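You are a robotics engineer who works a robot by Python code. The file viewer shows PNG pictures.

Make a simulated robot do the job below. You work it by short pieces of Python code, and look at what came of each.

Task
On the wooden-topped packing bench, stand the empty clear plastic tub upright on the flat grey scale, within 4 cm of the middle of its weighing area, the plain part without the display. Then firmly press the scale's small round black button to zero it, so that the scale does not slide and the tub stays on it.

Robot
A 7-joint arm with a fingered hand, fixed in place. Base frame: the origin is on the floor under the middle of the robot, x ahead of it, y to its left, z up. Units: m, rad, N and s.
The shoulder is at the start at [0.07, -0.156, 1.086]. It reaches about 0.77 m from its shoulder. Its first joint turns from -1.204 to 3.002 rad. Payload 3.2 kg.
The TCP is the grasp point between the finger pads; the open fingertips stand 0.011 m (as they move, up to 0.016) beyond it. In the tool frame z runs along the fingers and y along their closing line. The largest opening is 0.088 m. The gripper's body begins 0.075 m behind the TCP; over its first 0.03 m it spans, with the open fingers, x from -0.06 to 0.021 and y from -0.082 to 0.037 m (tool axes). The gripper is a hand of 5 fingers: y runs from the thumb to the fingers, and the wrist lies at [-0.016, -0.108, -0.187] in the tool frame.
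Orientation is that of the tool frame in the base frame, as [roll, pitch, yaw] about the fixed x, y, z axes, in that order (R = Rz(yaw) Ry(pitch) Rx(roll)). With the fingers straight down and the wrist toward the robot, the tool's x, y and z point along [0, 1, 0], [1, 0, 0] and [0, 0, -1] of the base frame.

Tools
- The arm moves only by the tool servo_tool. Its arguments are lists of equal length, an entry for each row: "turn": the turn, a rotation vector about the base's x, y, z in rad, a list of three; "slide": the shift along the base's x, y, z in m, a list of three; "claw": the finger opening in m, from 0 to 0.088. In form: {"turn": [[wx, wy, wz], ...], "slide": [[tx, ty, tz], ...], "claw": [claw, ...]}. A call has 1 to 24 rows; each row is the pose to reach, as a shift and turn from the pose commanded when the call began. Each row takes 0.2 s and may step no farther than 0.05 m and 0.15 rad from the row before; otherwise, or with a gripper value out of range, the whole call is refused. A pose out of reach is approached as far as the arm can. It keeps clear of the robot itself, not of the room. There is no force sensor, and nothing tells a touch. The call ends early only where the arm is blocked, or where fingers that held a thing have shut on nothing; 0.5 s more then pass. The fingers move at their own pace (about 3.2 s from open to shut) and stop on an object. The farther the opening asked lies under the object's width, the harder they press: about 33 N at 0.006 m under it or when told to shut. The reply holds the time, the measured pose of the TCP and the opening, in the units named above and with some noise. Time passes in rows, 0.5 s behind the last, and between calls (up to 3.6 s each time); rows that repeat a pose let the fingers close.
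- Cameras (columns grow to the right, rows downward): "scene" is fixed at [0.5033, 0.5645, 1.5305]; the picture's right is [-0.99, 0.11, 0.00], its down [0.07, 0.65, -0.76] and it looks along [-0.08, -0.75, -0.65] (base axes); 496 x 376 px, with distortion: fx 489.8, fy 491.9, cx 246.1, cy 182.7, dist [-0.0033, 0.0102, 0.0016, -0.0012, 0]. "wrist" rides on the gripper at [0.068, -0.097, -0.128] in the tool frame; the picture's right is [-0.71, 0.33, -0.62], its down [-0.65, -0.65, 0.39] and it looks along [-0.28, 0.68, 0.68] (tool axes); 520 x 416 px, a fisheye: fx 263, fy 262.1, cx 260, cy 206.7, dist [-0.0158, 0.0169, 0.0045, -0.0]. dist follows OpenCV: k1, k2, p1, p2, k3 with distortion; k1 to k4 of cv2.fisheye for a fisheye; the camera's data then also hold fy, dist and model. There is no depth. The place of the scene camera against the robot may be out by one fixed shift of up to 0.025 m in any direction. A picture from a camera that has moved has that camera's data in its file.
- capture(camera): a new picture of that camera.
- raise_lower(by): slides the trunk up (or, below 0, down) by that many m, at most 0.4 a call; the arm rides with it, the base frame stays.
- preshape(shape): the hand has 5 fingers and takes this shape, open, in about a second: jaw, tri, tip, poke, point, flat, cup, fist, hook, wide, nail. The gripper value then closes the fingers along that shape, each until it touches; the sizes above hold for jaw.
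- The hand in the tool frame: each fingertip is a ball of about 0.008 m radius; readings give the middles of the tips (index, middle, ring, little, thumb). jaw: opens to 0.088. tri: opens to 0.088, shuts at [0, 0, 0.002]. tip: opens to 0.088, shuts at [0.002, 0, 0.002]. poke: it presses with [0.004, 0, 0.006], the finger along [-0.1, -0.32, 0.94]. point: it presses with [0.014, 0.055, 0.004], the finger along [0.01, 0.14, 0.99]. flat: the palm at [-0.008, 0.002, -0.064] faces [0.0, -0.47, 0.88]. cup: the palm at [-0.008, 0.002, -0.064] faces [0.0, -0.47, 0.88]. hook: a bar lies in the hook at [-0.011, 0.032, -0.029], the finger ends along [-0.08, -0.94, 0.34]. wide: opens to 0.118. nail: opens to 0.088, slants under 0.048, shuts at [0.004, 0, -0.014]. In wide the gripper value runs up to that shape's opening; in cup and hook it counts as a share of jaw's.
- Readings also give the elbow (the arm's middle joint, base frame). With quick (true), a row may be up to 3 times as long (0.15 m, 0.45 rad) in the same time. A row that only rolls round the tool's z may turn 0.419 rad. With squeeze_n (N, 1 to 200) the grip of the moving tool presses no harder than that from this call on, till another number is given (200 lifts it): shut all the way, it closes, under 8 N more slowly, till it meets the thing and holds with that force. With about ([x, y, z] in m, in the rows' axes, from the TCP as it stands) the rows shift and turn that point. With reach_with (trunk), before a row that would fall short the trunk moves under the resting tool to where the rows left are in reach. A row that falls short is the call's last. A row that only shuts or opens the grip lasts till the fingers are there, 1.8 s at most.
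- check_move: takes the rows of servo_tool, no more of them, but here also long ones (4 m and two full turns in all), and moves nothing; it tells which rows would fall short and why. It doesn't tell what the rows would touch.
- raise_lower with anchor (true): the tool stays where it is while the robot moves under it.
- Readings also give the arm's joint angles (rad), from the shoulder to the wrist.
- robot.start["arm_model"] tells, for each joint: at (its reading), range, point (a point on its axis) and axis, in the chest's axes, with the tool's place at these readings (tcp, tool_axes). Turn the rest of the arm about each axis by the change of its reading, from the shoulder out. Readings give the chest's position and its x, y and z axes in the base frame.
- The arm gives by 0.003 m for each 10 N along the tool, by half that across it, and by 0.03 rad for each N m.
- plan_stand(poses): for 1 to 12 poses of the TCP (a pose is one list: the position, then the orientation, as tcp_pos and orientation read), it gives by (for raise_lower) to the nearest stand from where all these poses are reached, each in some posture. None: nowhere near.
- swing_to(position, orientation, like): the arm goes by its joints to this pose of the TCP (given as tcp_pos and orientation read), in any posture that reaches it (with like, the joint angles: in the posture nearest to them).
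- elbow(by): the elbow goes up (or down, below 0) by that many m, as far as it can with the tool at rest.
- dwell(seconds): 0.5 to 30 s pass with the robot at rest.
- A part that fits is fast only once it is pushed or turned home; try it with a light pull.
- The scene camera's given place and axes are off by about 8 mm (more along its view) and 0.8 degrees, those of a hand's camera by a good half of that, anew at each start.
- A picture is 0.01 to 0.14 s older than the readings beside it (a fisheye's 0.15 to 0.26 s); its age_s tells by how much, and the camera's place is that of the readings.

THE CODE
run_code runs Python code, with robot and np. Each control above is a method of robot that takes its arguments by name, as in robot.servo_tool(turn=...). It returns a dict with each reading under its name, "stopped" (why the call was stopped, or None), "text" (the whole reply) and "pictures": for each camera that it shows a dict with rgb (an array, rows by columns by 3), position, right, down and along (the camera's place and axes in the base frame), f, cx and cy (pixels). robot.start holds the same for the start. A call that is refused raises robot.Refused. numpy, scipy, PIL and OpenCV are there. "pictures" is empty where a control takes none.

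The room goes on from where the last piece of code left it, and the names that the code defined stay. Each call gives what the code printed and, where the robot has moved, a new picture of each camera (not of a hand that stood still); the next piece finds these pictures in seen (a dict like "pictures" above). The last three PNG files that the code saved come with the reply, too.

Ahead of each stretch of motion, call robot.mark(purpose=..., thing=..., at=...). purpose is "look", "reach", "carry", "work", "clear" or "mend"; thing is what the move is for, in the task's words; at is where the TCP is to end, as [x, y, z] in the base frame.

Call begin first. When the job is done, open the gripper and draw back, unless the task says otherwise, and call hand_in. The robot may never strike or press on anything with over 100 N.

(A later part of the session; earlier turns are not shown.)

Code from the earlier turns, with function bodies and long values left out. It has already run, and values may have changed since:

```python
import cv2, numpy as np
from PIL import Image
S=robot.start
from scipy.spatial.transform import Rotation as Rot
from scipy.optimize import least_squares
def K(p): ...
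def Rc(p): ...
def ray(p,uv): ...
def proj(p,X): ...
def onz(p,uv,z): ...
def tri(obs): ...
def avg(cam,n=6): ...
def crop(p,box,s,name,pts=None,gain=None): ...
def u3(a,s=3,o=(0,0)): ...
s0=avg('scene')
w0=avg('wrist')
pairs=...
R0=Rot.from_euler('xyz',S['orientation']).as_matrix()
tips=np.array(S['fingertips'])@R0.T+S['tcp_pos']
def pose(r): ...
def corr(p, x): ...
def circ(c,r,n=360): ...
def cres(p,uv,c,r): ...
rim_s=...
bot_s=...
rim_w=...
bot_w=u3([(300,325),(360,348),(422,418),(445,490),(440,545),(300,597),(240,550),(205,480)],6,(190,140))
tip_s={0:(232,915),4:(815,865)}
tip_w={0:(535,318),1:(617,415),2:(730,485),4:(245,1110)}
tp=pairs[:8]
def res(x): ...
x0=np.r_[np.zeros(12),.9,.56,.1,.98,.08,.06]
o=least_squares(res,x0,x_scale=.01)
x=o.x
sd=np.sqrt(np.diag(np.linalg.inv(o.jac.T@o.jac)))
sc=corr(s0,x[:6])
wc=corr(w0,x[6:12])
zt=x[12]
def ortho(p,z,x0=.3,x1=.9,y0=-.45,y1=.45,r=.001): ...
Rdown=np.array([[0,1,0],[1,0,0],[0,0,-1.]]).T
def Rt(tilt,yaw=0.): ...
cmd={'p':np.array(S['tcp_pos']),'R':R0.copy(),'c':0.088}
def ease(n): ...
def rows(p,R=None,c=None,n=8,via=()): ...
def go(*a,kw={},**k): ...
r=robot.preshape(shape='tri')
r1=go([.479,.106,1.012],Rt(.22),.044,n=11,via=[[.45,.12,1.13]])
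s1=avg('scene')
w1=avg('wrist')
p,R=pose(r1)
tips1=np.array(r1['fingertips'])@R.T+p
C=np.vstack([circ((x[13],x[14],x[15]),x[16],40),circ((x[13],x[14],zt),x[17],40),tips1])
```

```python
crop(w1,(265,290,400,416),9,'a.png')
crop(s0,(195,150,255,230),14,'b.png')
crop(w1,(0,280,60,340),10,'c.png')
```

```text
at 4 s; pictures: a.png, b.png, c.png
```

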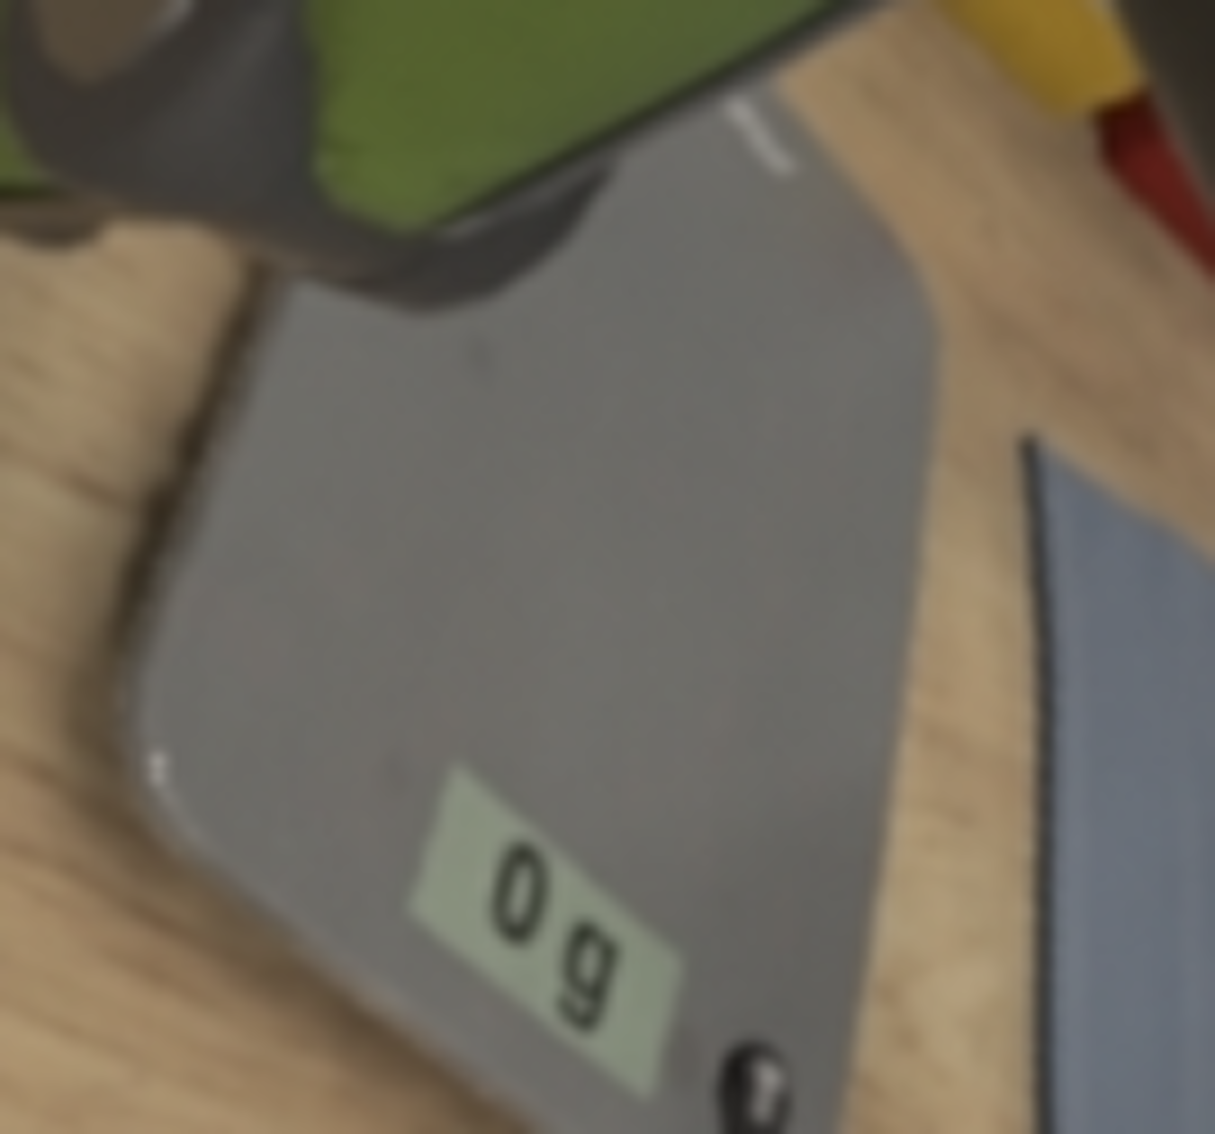

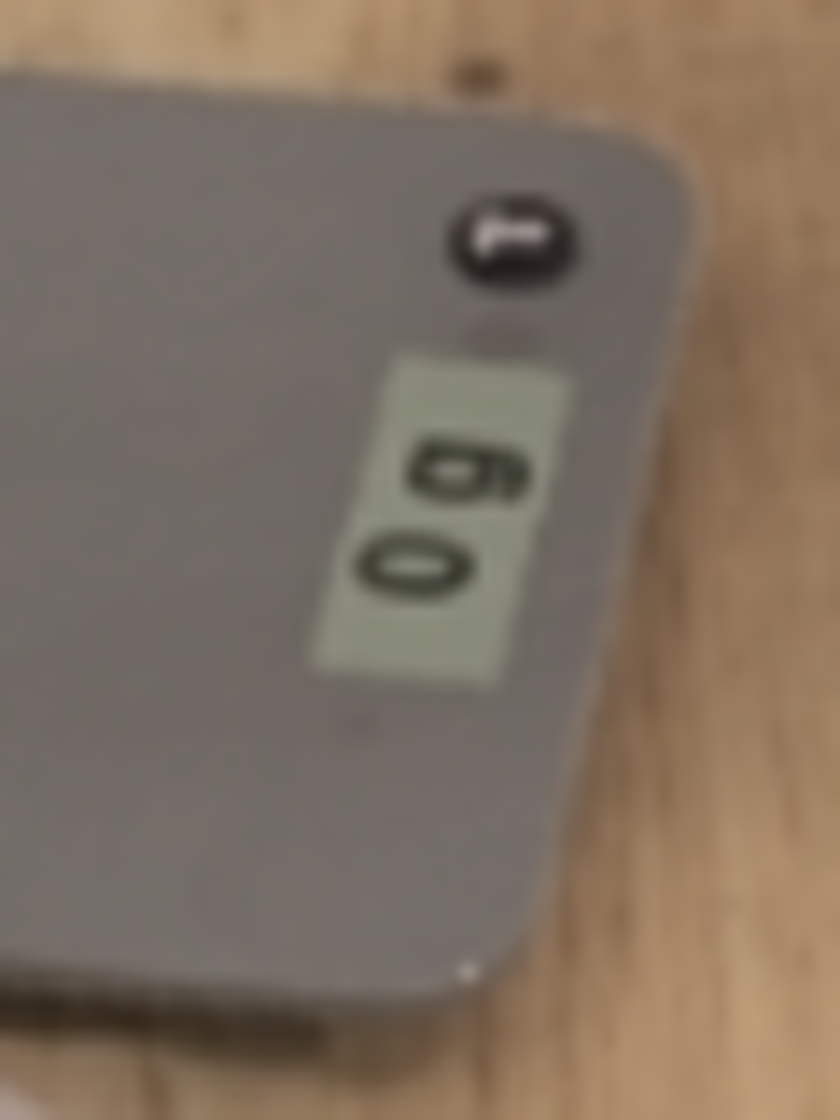

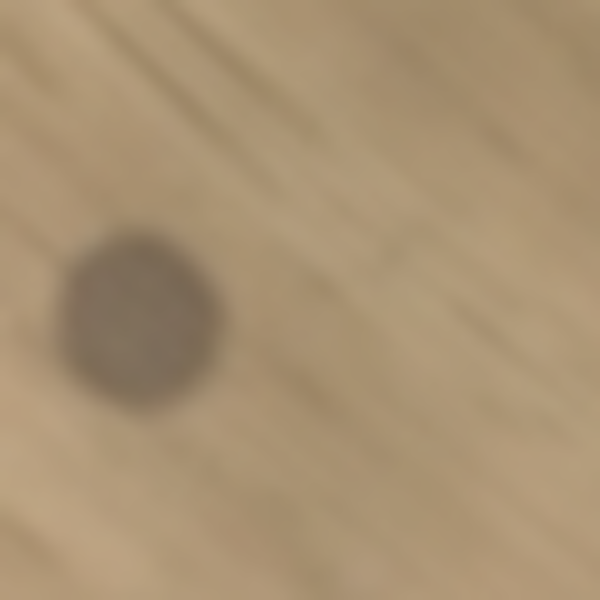

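```python
A=lambda a:u3(a,9,(265,290)); B=lambda a:u3(a,14,(195,150)); B7=lambda a:u3(a,7,(90,135)); W4=lambda a:u3(a,4,(100,60))
scale_pairs=[(B((308,668)),A((455,757))),(B((500,692)),A((406,910))),(B((577,373)),A((652,1103))),(B((393,351)),A((686,962))),(B((414,566)),A((520,895))),(B7((635,462)),A((480,358))),(B7((328,250)),A((790,172)))]
tab1=[(u3((890,1034)),u3((139,321),10,(0,280))),(B7((372,1046)),W4((518,689))),(u3((55,836)),W4((504,295))),(u3((87,1107)),W4((404,273)))]
rim_w1=W4([(470,361),(400,380),(360,422),(343,500),(350,590),(385,670),(440,755),(520,835),(560,386),(640,437),(700,497)])
def res2(x):
    s=corr(s0,x[:6]); w=corr(corr(w1,x[6:12]),x[19:25]); z=x[12]; zs=x[18]
    r=[res(x[:18]),x[19:22]/.0007,x[22:25]/.002]
    for a,b in scale_pairs: r.append((proj(w,onz(s,a,zs))[0]-b)/.7)
    for a,b in tab1: r.append((proj(w,onz(s,a,z))[0]-b)/.7)
    r.append(cres(w,rim_w1,x[13:16],x[16])/1.)
    r.append((proj(s,tips1[4])[0]-u3((892,777),6,(90,110)))/1.)
    r.append((proj(s,tips1[0])[0]-u3((636,790),6,(90,110)))/1.)
    r.append((proj(w,tips1[0])[0]-W4((673,608)))/1.)
    r.append((proj(w,tips1[1])[0]-W4((740,676)))/1.)
    return np.concatenate(r)
o=least_squares(res2,np.r_[x[:18],.917,np.zeros(6)],x_scale=.01,loss='soft_l1'); x2=o.x
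print(x2,np.sqrt(np.diag(np.linalg.inv(o.jac.T@o.jac))),o.fun[-48:].round(1),sep='\n')
sc=corr(s0,x2[:6]); w1c=corr(corr(w1,x2[6:12]),x2[19:25]); zt=x2[12]; zs=x2[18]
print('T',tri([(sc,B((512,232))),(w1c,A((765,1088)))]))
print('btn',onz(sc,B([(514,243),(446,243),(581,243)]),zs+.002))
im=ortho(sc,zs,.38,.70,-.28,.04,.0003); Image.fromarray(im).save('a.png')
```

```text
[ 0.0164  0.0072  0.0195 -0.0174  0.0009 -0.0029 -0.0021  0.0008  0.0073
 -0.0102 -0.0007 -0.0012  0.9027  0.5562  0.1056  0.9741  0.0736  0.0543
  0.9187  0.0002  0.0001  0.0006 -0.0003 -0.0004  0.0004]
[0.0027 0.0023 0.0032 0.0034 0.0042 0.0033 0.0007 0.0008 0.0014 0.0025
 0.0024 0.0035 0.0015 0.0015 0.001  0.0012 0.0005 0.0005 0.0019 0.0005
 0.0005 0.0009 0.0016 0.0017 0.0018]
[ 0.7  0.2  0.1  0.8 -0.1 -0.2  0.2 -0.3  0.4 -0.4  0.2 -0.2  0.1  0.1
 -0.5  0.1 -0.4 -0.  -0.4 -0.7  0.1  0.2  0.1  0.2 -0.3 65.2 61.4 -0.5
 -0.2 -0.4  0.5  0.5  0.8 -0.8 -0.3 -0.4 -0.5 -0.4 -0.7 -0.5 -0.3  0.1
 -1.1  0.7  0.3  0.   0.5  0.2]
T (array([ 0.4389, -0.1504,  0.9216]), [np.float64(9.465411192538478e-05), np.float64(9.465411192534304e-05)])
btn [[ 0.4387 -0.1492  0.9207]
 [ 0.4478 -0.1501  0.9207]
 [ 0.4297 -0.1483  0.9207]]
at 4 s; pictures: a.png
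```

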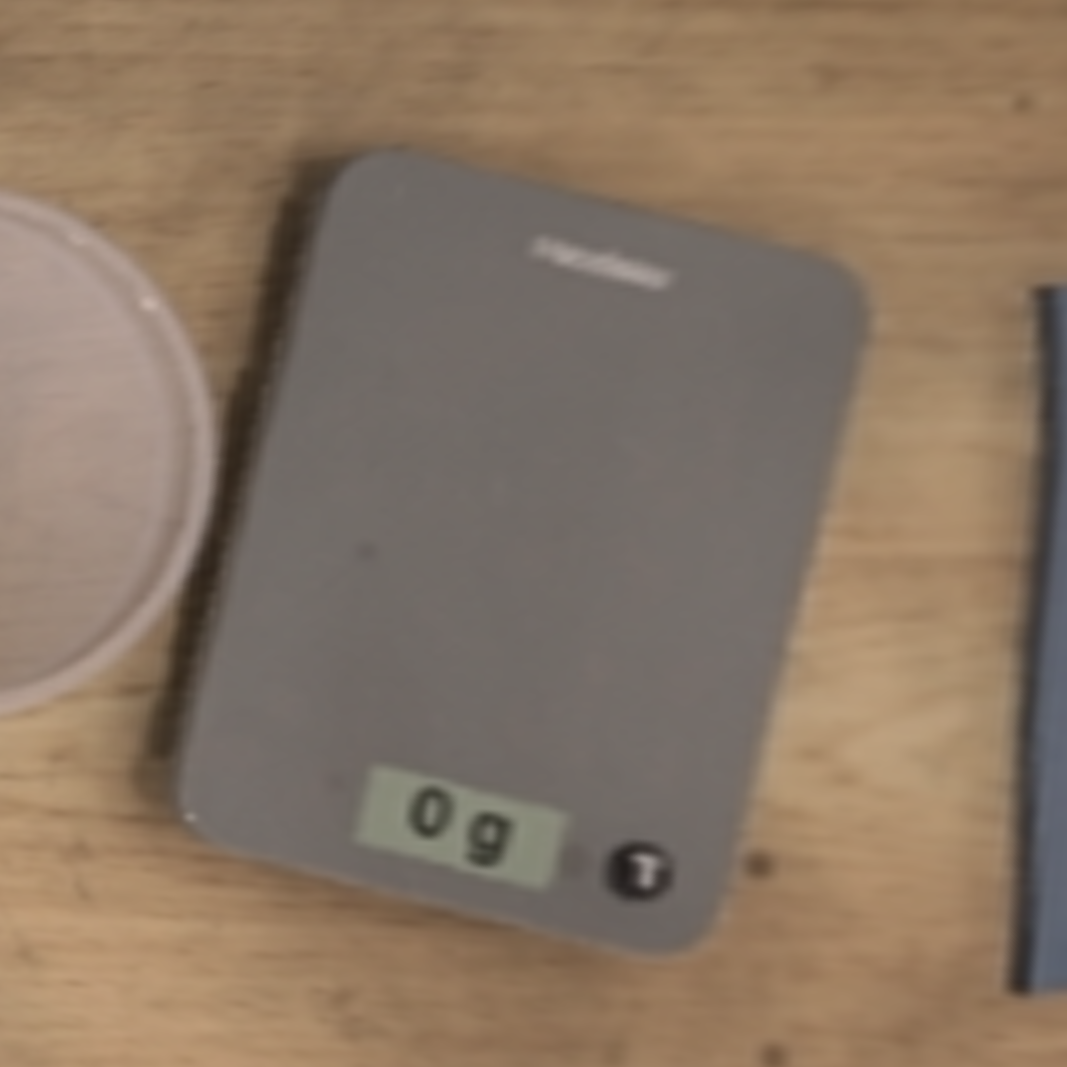

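```python
tab1=[tab1[i] for i in (0,1,2)]
o=least_squares(res2,x2,x_scale=.01,loss='soft_l1'); x2=o.x; print(x2,np.abs(o.fun).max())
sc=corr(s0,x2[:6]); zt=x2[12]; zs=x2[18]
g=np.array([x2[13]-.0657,x2[14],x2[15]-.020]); print(g)
assert np.linalg.norm(g-[.4905,.1056,.954])<.004
robot.mark(purpose='reach',thing='empty clear plastic tub',at=g.tolist())
rw,new=rows(g,Rt(.22),.024,n=6)
for k in ('turn','slide'): rw[k].append(rw[k][-1])
rw['claw'].append(0.0); new['c']=0.0
r2=robot.servo_tool(**rw,squeeze_n=14); cmd.update(new); print(r2['text'])
s2=avg('scene');w2=avg('wrist')
C=np.vstack([circ(x2[13:16],x2[16],40),circ((x2[13],x2[14],zt),x2[17],40)])
crop(s2,(90,150,290,335),6,'a.png',proj(sc,C))
crop(w2,(100,60,400,380),4,'b.png',proj(corr(w2,x2[6:12]),C))
```

```text
[ 0.0164  0.0078  0.0195 -0.0165  0.0008 -0.0038 -0.0022  0.0008  0.0072
 -0.0102 -0.0004 -0.0017  0.9029  0.5561  0.1057  0.9741  0.0736  0.0543
  0.9187  0.0002  0.0001  0.0006 -0.0003 -0.0003  0.0006] 64.92464682363561
[0.4904 0.1057 0.9541]
t: 7.7
tcp_pos: [0.4909, 0.1072, 0.9576]
orientation: [2.91, -0.002, 1.576]
opening: 0.0
shape: tri
fingertips: [[0.0091, 0.0093, 0.0008], [-0.0069, 0.0053, 0.0045], [-0.0274, -0.0038, -0.0509], [-0.0405, -0.0071, -0.0569], [0.0, -0.0072, 0.0022]]
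joint angles: [2.164, 0.241, 1.164, 1.902, 1.133, 1.232, -1.351]
elbow: [0.2797, -0.1921, 1.2138]
joints allow a turn about the tool's z of: [1.571, -1.047]
trunk travel left (down, up): [-0.711, 0.129]
chest position: [0.0006, -0.0006, 1.0846]
chest axes: [[1.0, 0.0, -0.0003], [0.0, 1.0, 0.0006], [0.0003, -0.0006, 1.0]]
at 8 s; pictures: scene, wrist, a.png, b.png
```

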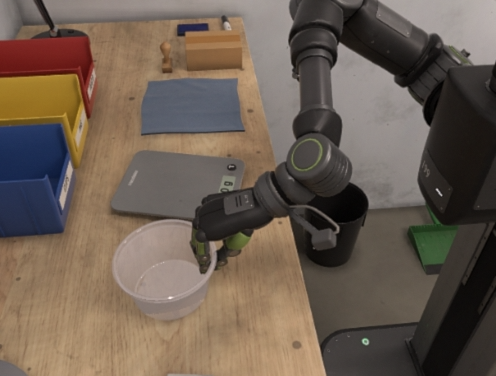

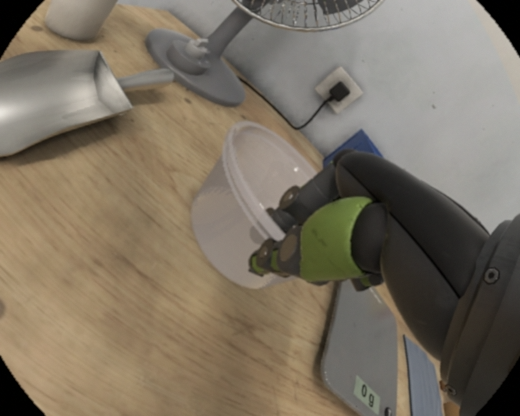

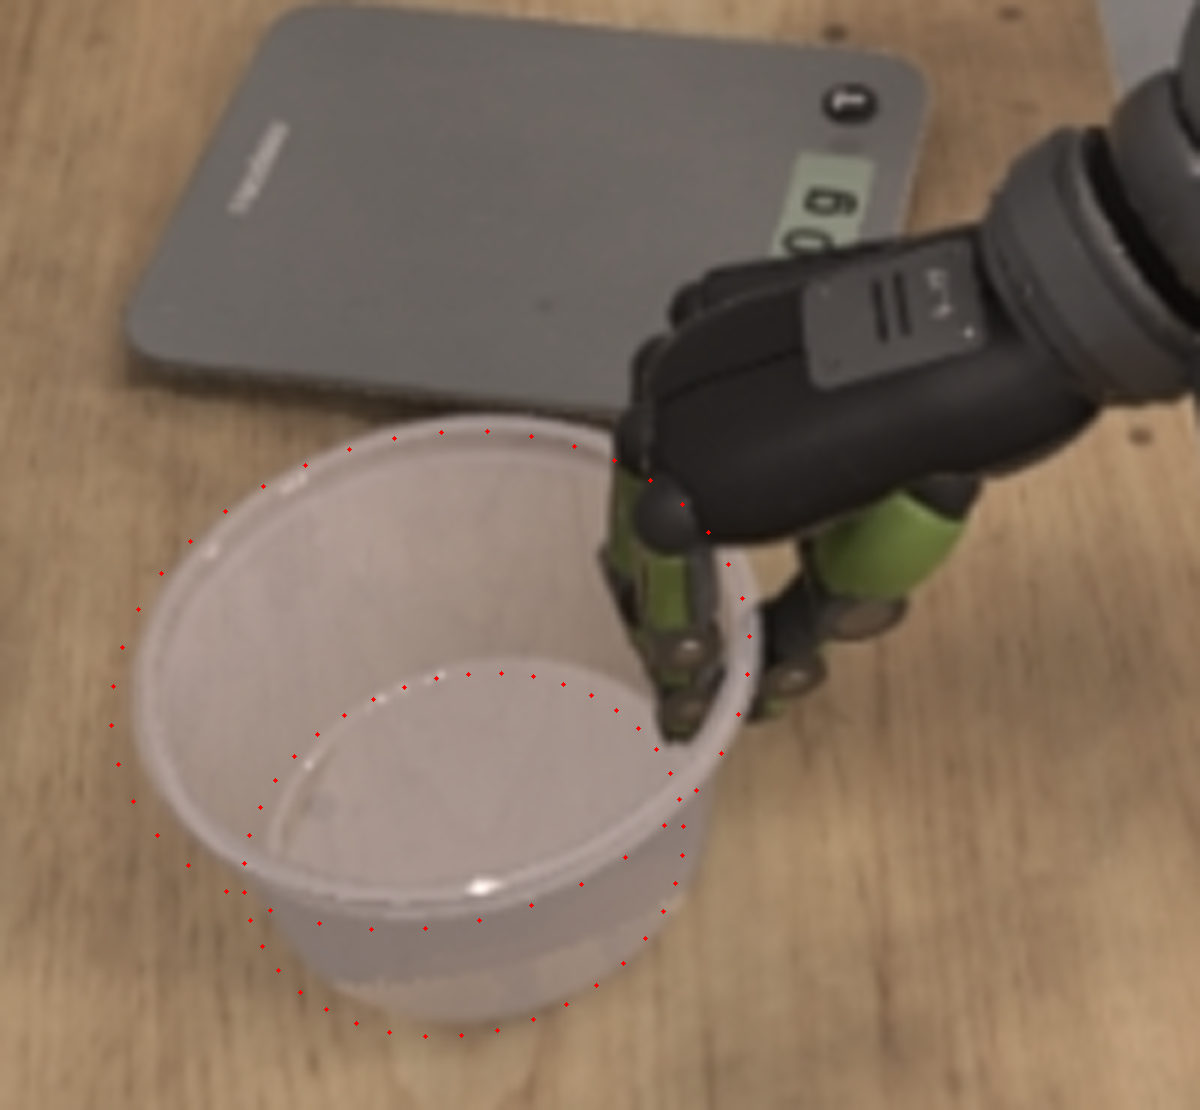

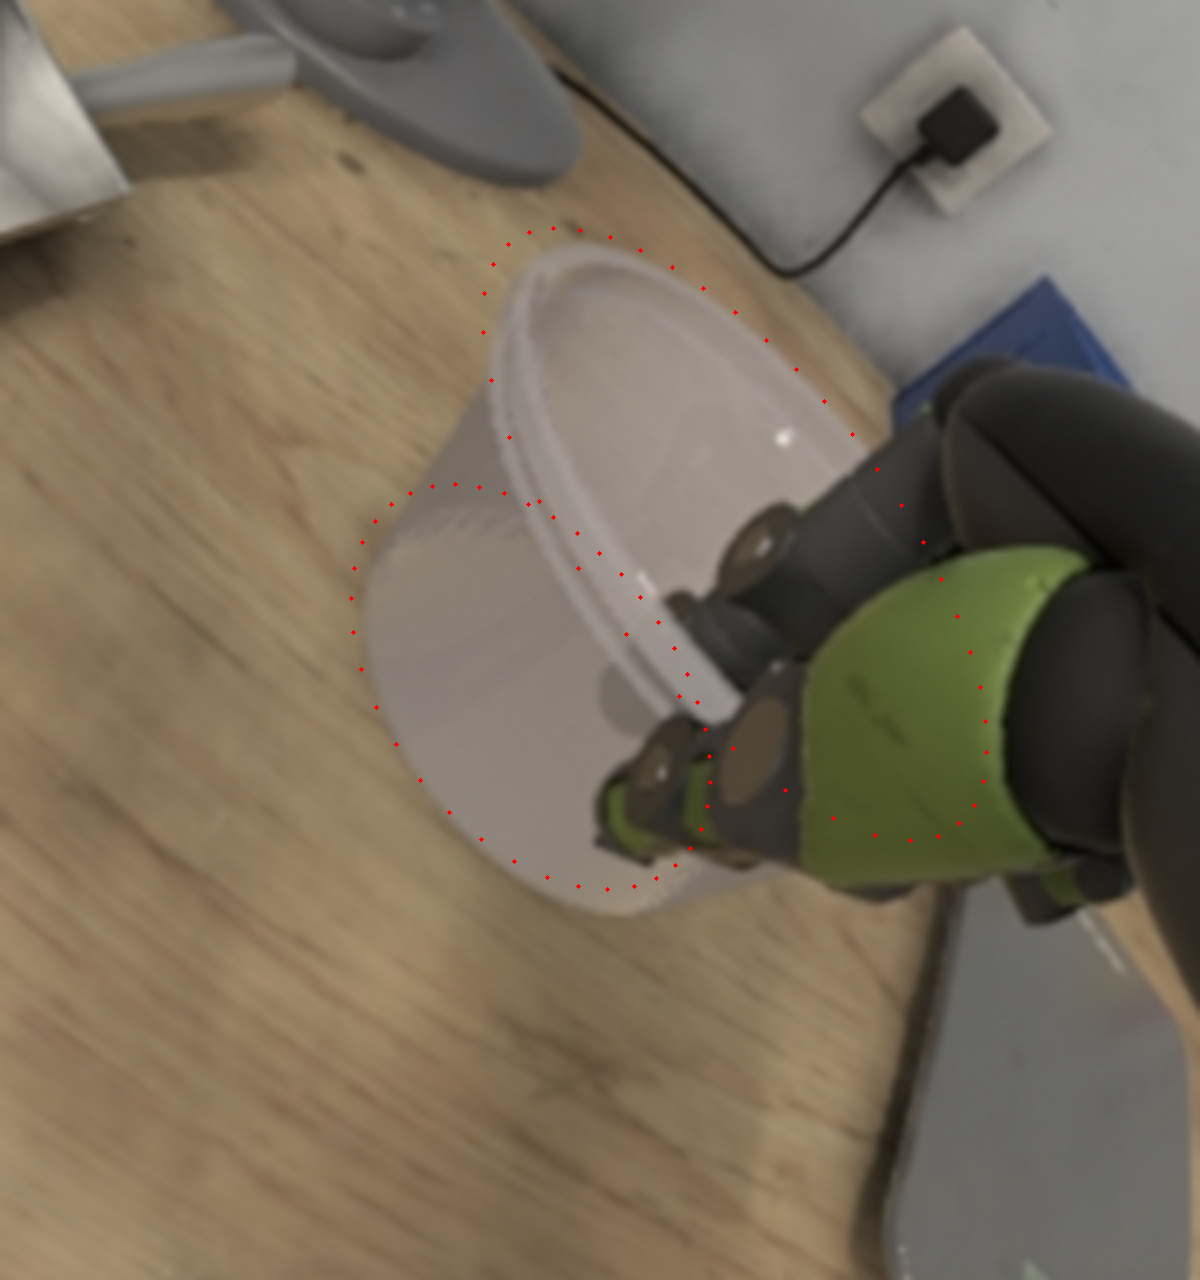

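```python
tab1=tab1[:2]
o=least_squares(res2,x2,x_scale=.01,loss='soft_l1'); x2=o.x; print(x2,np.abs(o.fun).max())
sc=corr(s0,x2[:6]); zt=x2[12]; zs=x2[18]
robot.mark(purpose='carry',thing='empty clear plastic tub',at=[.493,-.117,.973])
r3=go([.493,-.117,1.003],n=12,via=[[.4905,.1057,1.03],[.491,.09,1.05],[.493,-.10,1.04]])
s3=avg('scene');w3=avg('wrist')
crop(s3,(95,90,275,240),7,'a.png')
crop(w3,(150,90,380,370),5,'b.png')
```

```text
[ 0.0167  0.0066  0.0194 -0.0184  0.0006 -0.0012 -0.002   0.0009  0.0075
 -0.01   -0.0009 -0.0005  0.9024  0.5564  0.1054  0.974   0.0737  0.0543
  0.9189  0.0002  0.      0.0006  0.     -0.0005  0.0003] 2.548798884649178
t: 10.8
tcp_pos: [0.4915, -0.1179, 1.0055]
orientation: [2.925, -0.002, 1.578]
opening: 0.0
shape: tri
fingertips: [[0.0082, 0.0088, 0.001], [-0.0087, 0.0062, 0.0043], [-0.0272, -0.0016, -0.0552], [-0.0426, -0.0052, -0.0605], [0.0, -0.0072, 0.0022]]
joint angles: [2.353, 1.176, 1.051, 2.271, 1.138, 1.147, -1.95]
elbow: [0.1596, -0.376, 1.1582]
joints allow a turn about the tool's z of: [5.411, -0.524]
trunk travel left (down, up): [-0.711, 0.129]
chest position: [0.0006, -0.002, 1.0866]
chest axes: [[1.0, 0.0, -0.0005], [0.0, 1.0, 0.0013], [0.0005, -0.0013, 1.0]]
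at 11 s; pictures: scene, wrist, a.png, b.png
```

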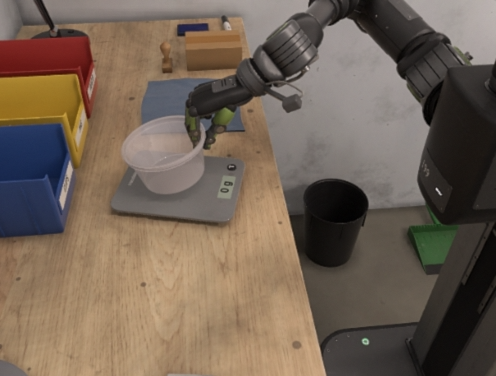

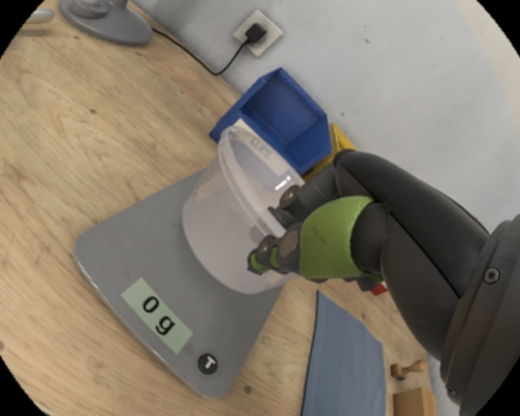

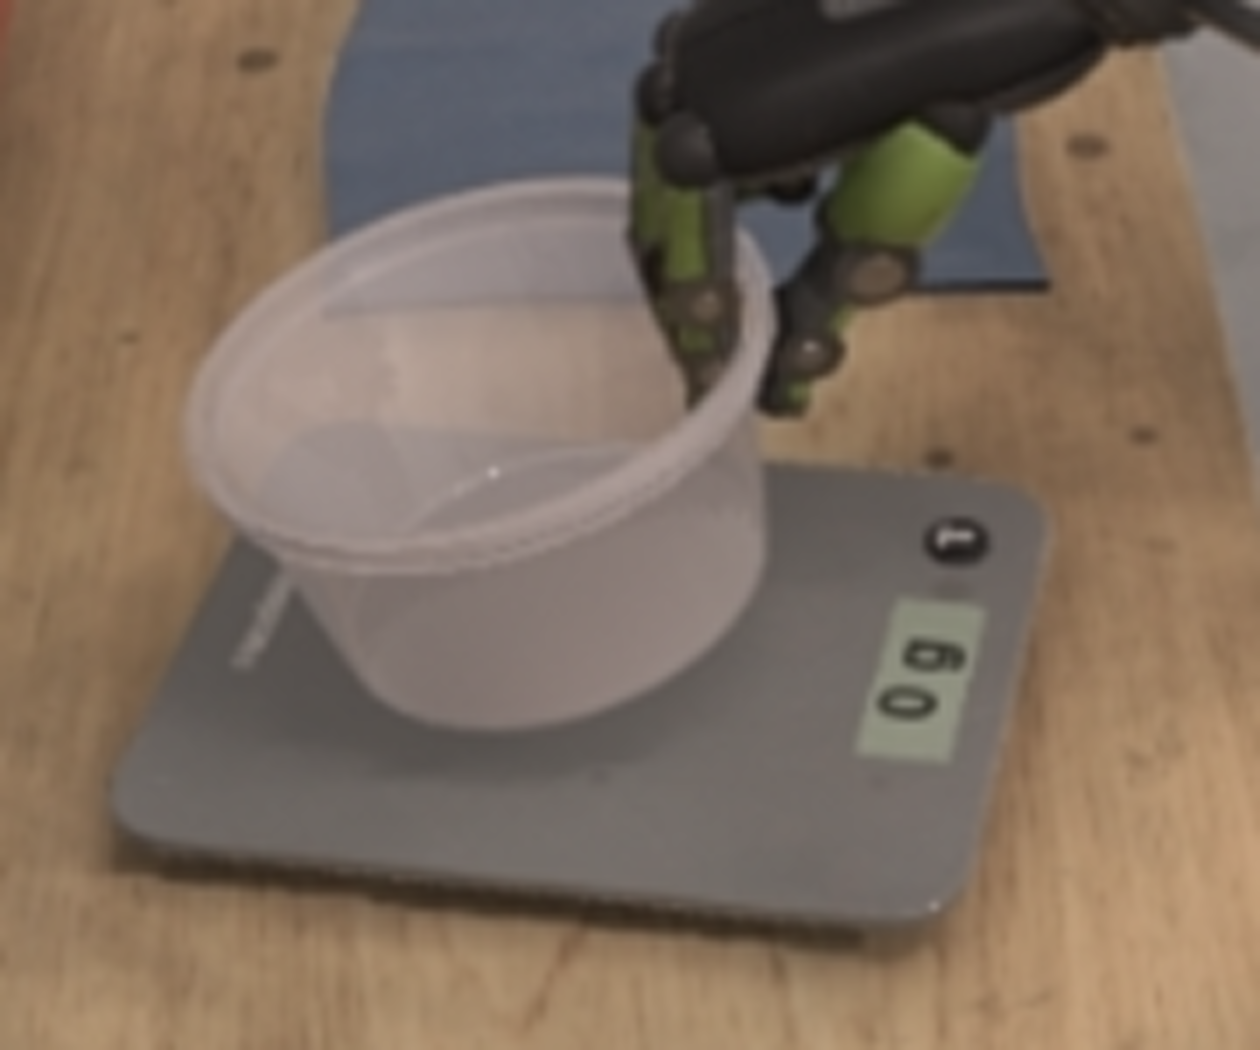

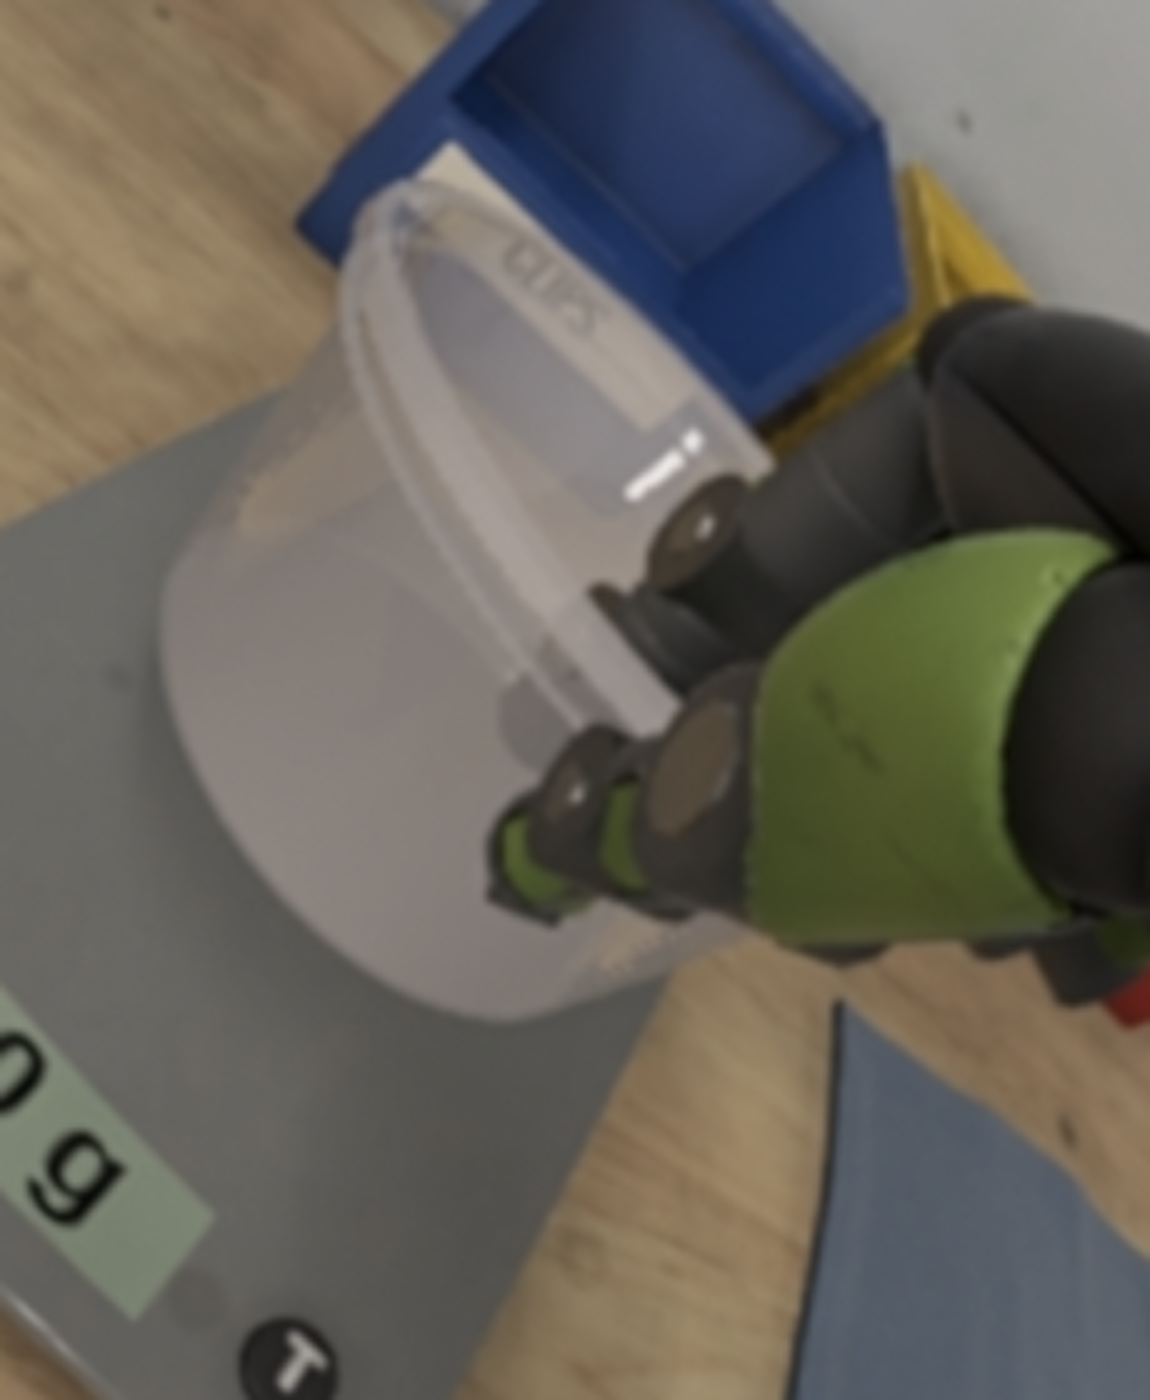

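```python
H=x2[15]-zt
def tubc(q,n=720):
    R=Rot.from_rotvec([q[3],q[4],0]).as_matrix()
    return circ((0,0,H),x2[16],n)@R.T+q[:3], circ((0,0,.002),x2[17],n)@R.T+q[:3]
def dcurve(uv,P):
    out=[]
    for a in uv:
        i=np.argmin(np.linalg.norm(P-a,axis=1)); t=P[(i+1)%len(P)]-P[i-1]; t/=np.linalg.norm(t); e=a-P[i]; out.append(e[0]*t[1]-e[1]*t[0])
    return np.array(out)
w3c=corr(w3,x2[6:12])
rs=u3([(186,425),(215,345),(300,265),(400,212),(500,184),(590,176),(765,260),(777,310),(745,400),(680,470),(580,535),(480,565),(380,572),(280,553),(215,500)],7,(95,90))
bs=u3([(400,712),(450,727),(510,729),(590,713),(670,675),(730,625),(762,570),(420,520),(492,473),(570,452)],7,(95,90))
rw_=u3([(410,180),(365,210),(340,280),(352,380),(420,515),(520,655),(480,195),(680,360),(760,450)],5,(150,90))
bw=u3([(161,620),(175,715),(225,830),(300,925),(390,995),(480,1021)],5,(150,90))
def rq(q):
    a,b=tubc(q)
    return np.r_[dcurve(rs,proj(sc,a)),dcurve(bs,proj(sc,b)),dcurve(rw_,proj(w3c,a))/3,dcurve(bw,proj(w3c,b))/1.5]
o=least_squares(rq,[.545,-.12,.94,.1,.15],x_scale=[.01,.01,.01,.1,.1]); q3=o.x; print(q3,o.fun.round(1))
a,b=tubc(q3,40); print('lowest',b[:,2].min()-.002,zs)
crop(s3,(95,90,275,240),6,'a.png',proj(sc,np.vstack([a,b])))
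crop(w3,(150,90,380,370),4,'b.png',proj(w3c,np.vstack([a,b])))
SP=np.vstack([onz(sc,a,zs) for a,b in scale_pairs]+[[.4389,-.1504,.9216]])
crop(w3,(110,265,240,405),8,'c.png',proj(w3c,SP))
```

```text
[ 0.5442 -0.1181  0.9412  0.0056  0.1492] [ 0.7  0.2 -0.1 -0.5 -0.8 -1.1 -0.1  0.4  0.7  0.2 -1.  -1.  -0.7 -0.3
  1.3 -0.5 -0.4 -0.2 -0.   0.1 -0.2 -0.6  2.   1.2  1.1 -0.9  0.8  0.6
 -0.4 -0.6 -0.7 -1.4 -0.7 -0.6  0.9  1.5  1.   0.5 -0.2 -0. ]
lowest 0.9331070260951835 0.9188905315845437
at 11 s; pictures: a.png, b.png, c.png
```

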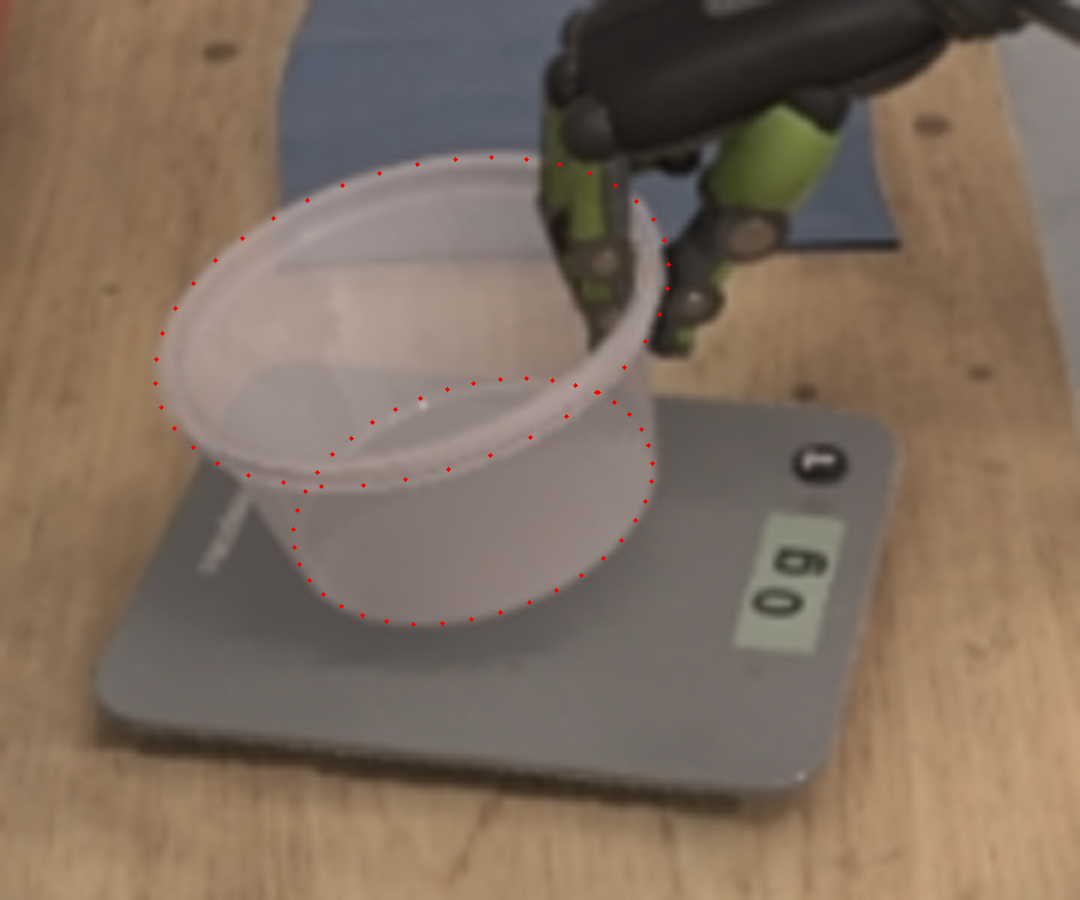

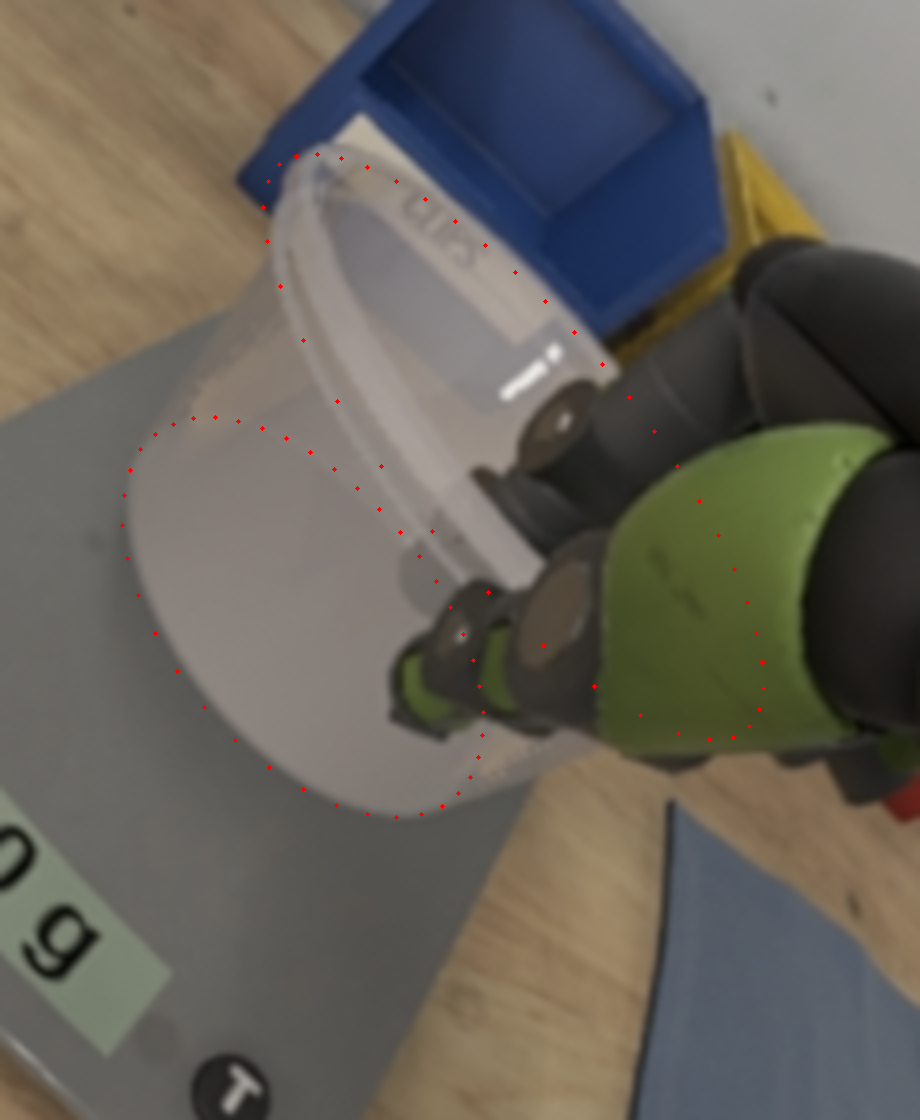

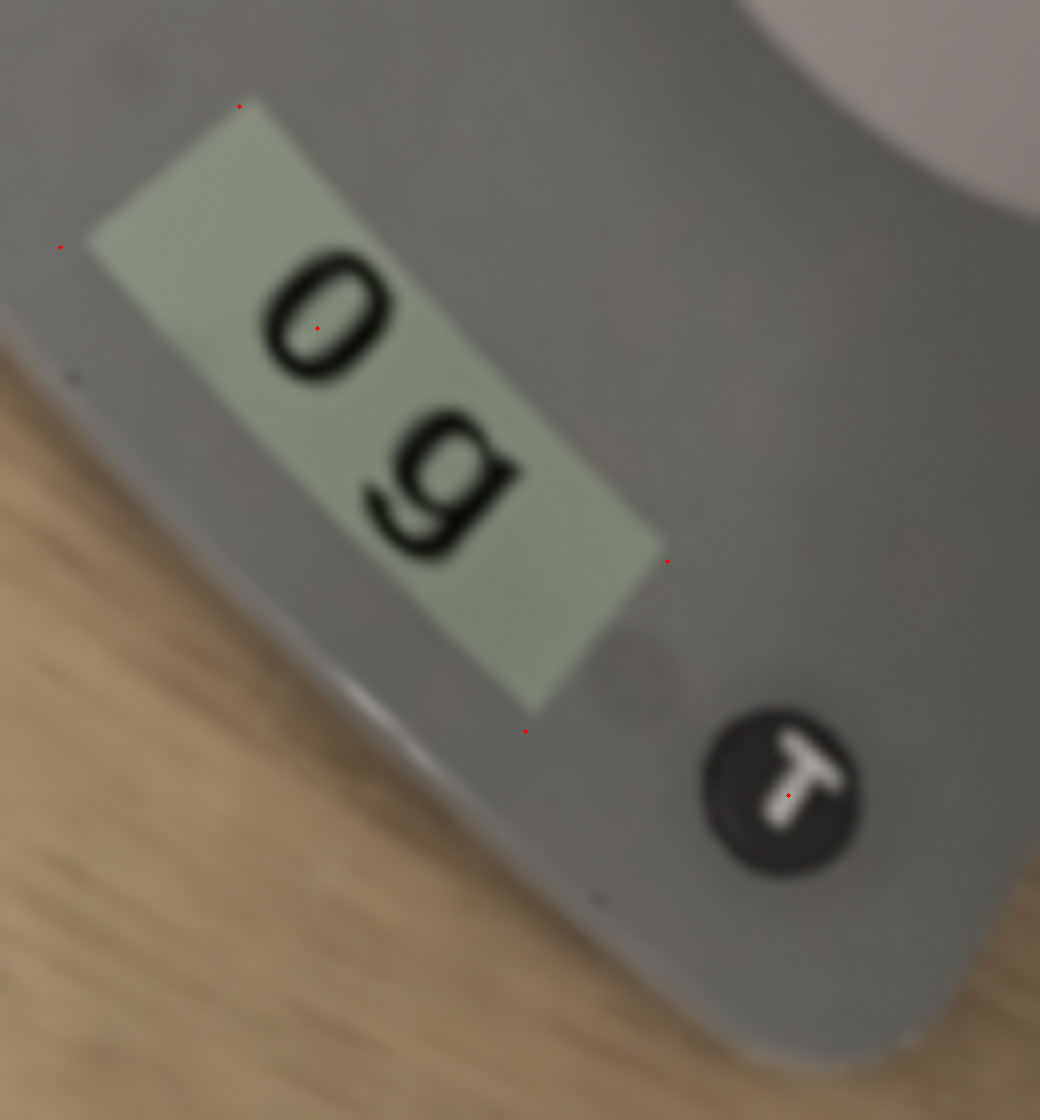

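```python
p3,R3=pose(r3); dR=Rot.from_rotvec([0,-.14,0]).as_matrix()
tgt=np.array([.555,-.122,zs-.0003])+dR@(p3-q3[:3]); print(tgt)
cmd['p']=p3
robot.mark(purpose='carry',thing='empty clear plastic tub',at=tgt.tolist())
r4=go(tgt,dR@cmd['R'],n=7)
s4=avg('scene',3);w4=avg('wrist',3)
a,b=tubc(np.array([.555,-.122,zs,0,0]),40)
crop(s4,(95,90,275,240),6,'a.png',proj(sc,np.vstack([a,b])))
crop(w4,(100,90,380,400),4,'b.png',proj(corr(w4,x2[6:12]),np.vstack([a,b])))
```

```text
[ 0.4938 -0.1218  0.9749]
t: 13.1
tcp_pos: [0.4953, -0.1204, 0.9736]
orientation: [2.777, -0.001, 1.572]
opening: 0.0
shape: tri
fingertips: [[0.0082, 0.0086, 0.0012], [-0.0087, 0.0062, 0.0043], [-0.0272, -0.0016, -0.0552], [-0.0426, -0.0052, -0.0605], [0.0, -0.0072, 0.0022]]
joint angles: [2.274, 1.255, 0.953, 2.389, 0.764, 1.08, -1.765]
elbow: [0.1571, -0.3835, 1.1399]
joints allow a turn about the tool's z of: [5.411, -0.698]
trunk travel left (down, up): [-0.711, 0.129]
chest position: [0.0004, -0.002, 1.0866]
chest axes: [[1.0, 0.0, -0.0003], [0.0, 1.0, 0.0013], [0.0003, -0.0013, 1.0]]
at 13 s; pictures: scene, wrist, a.png, b.png
```

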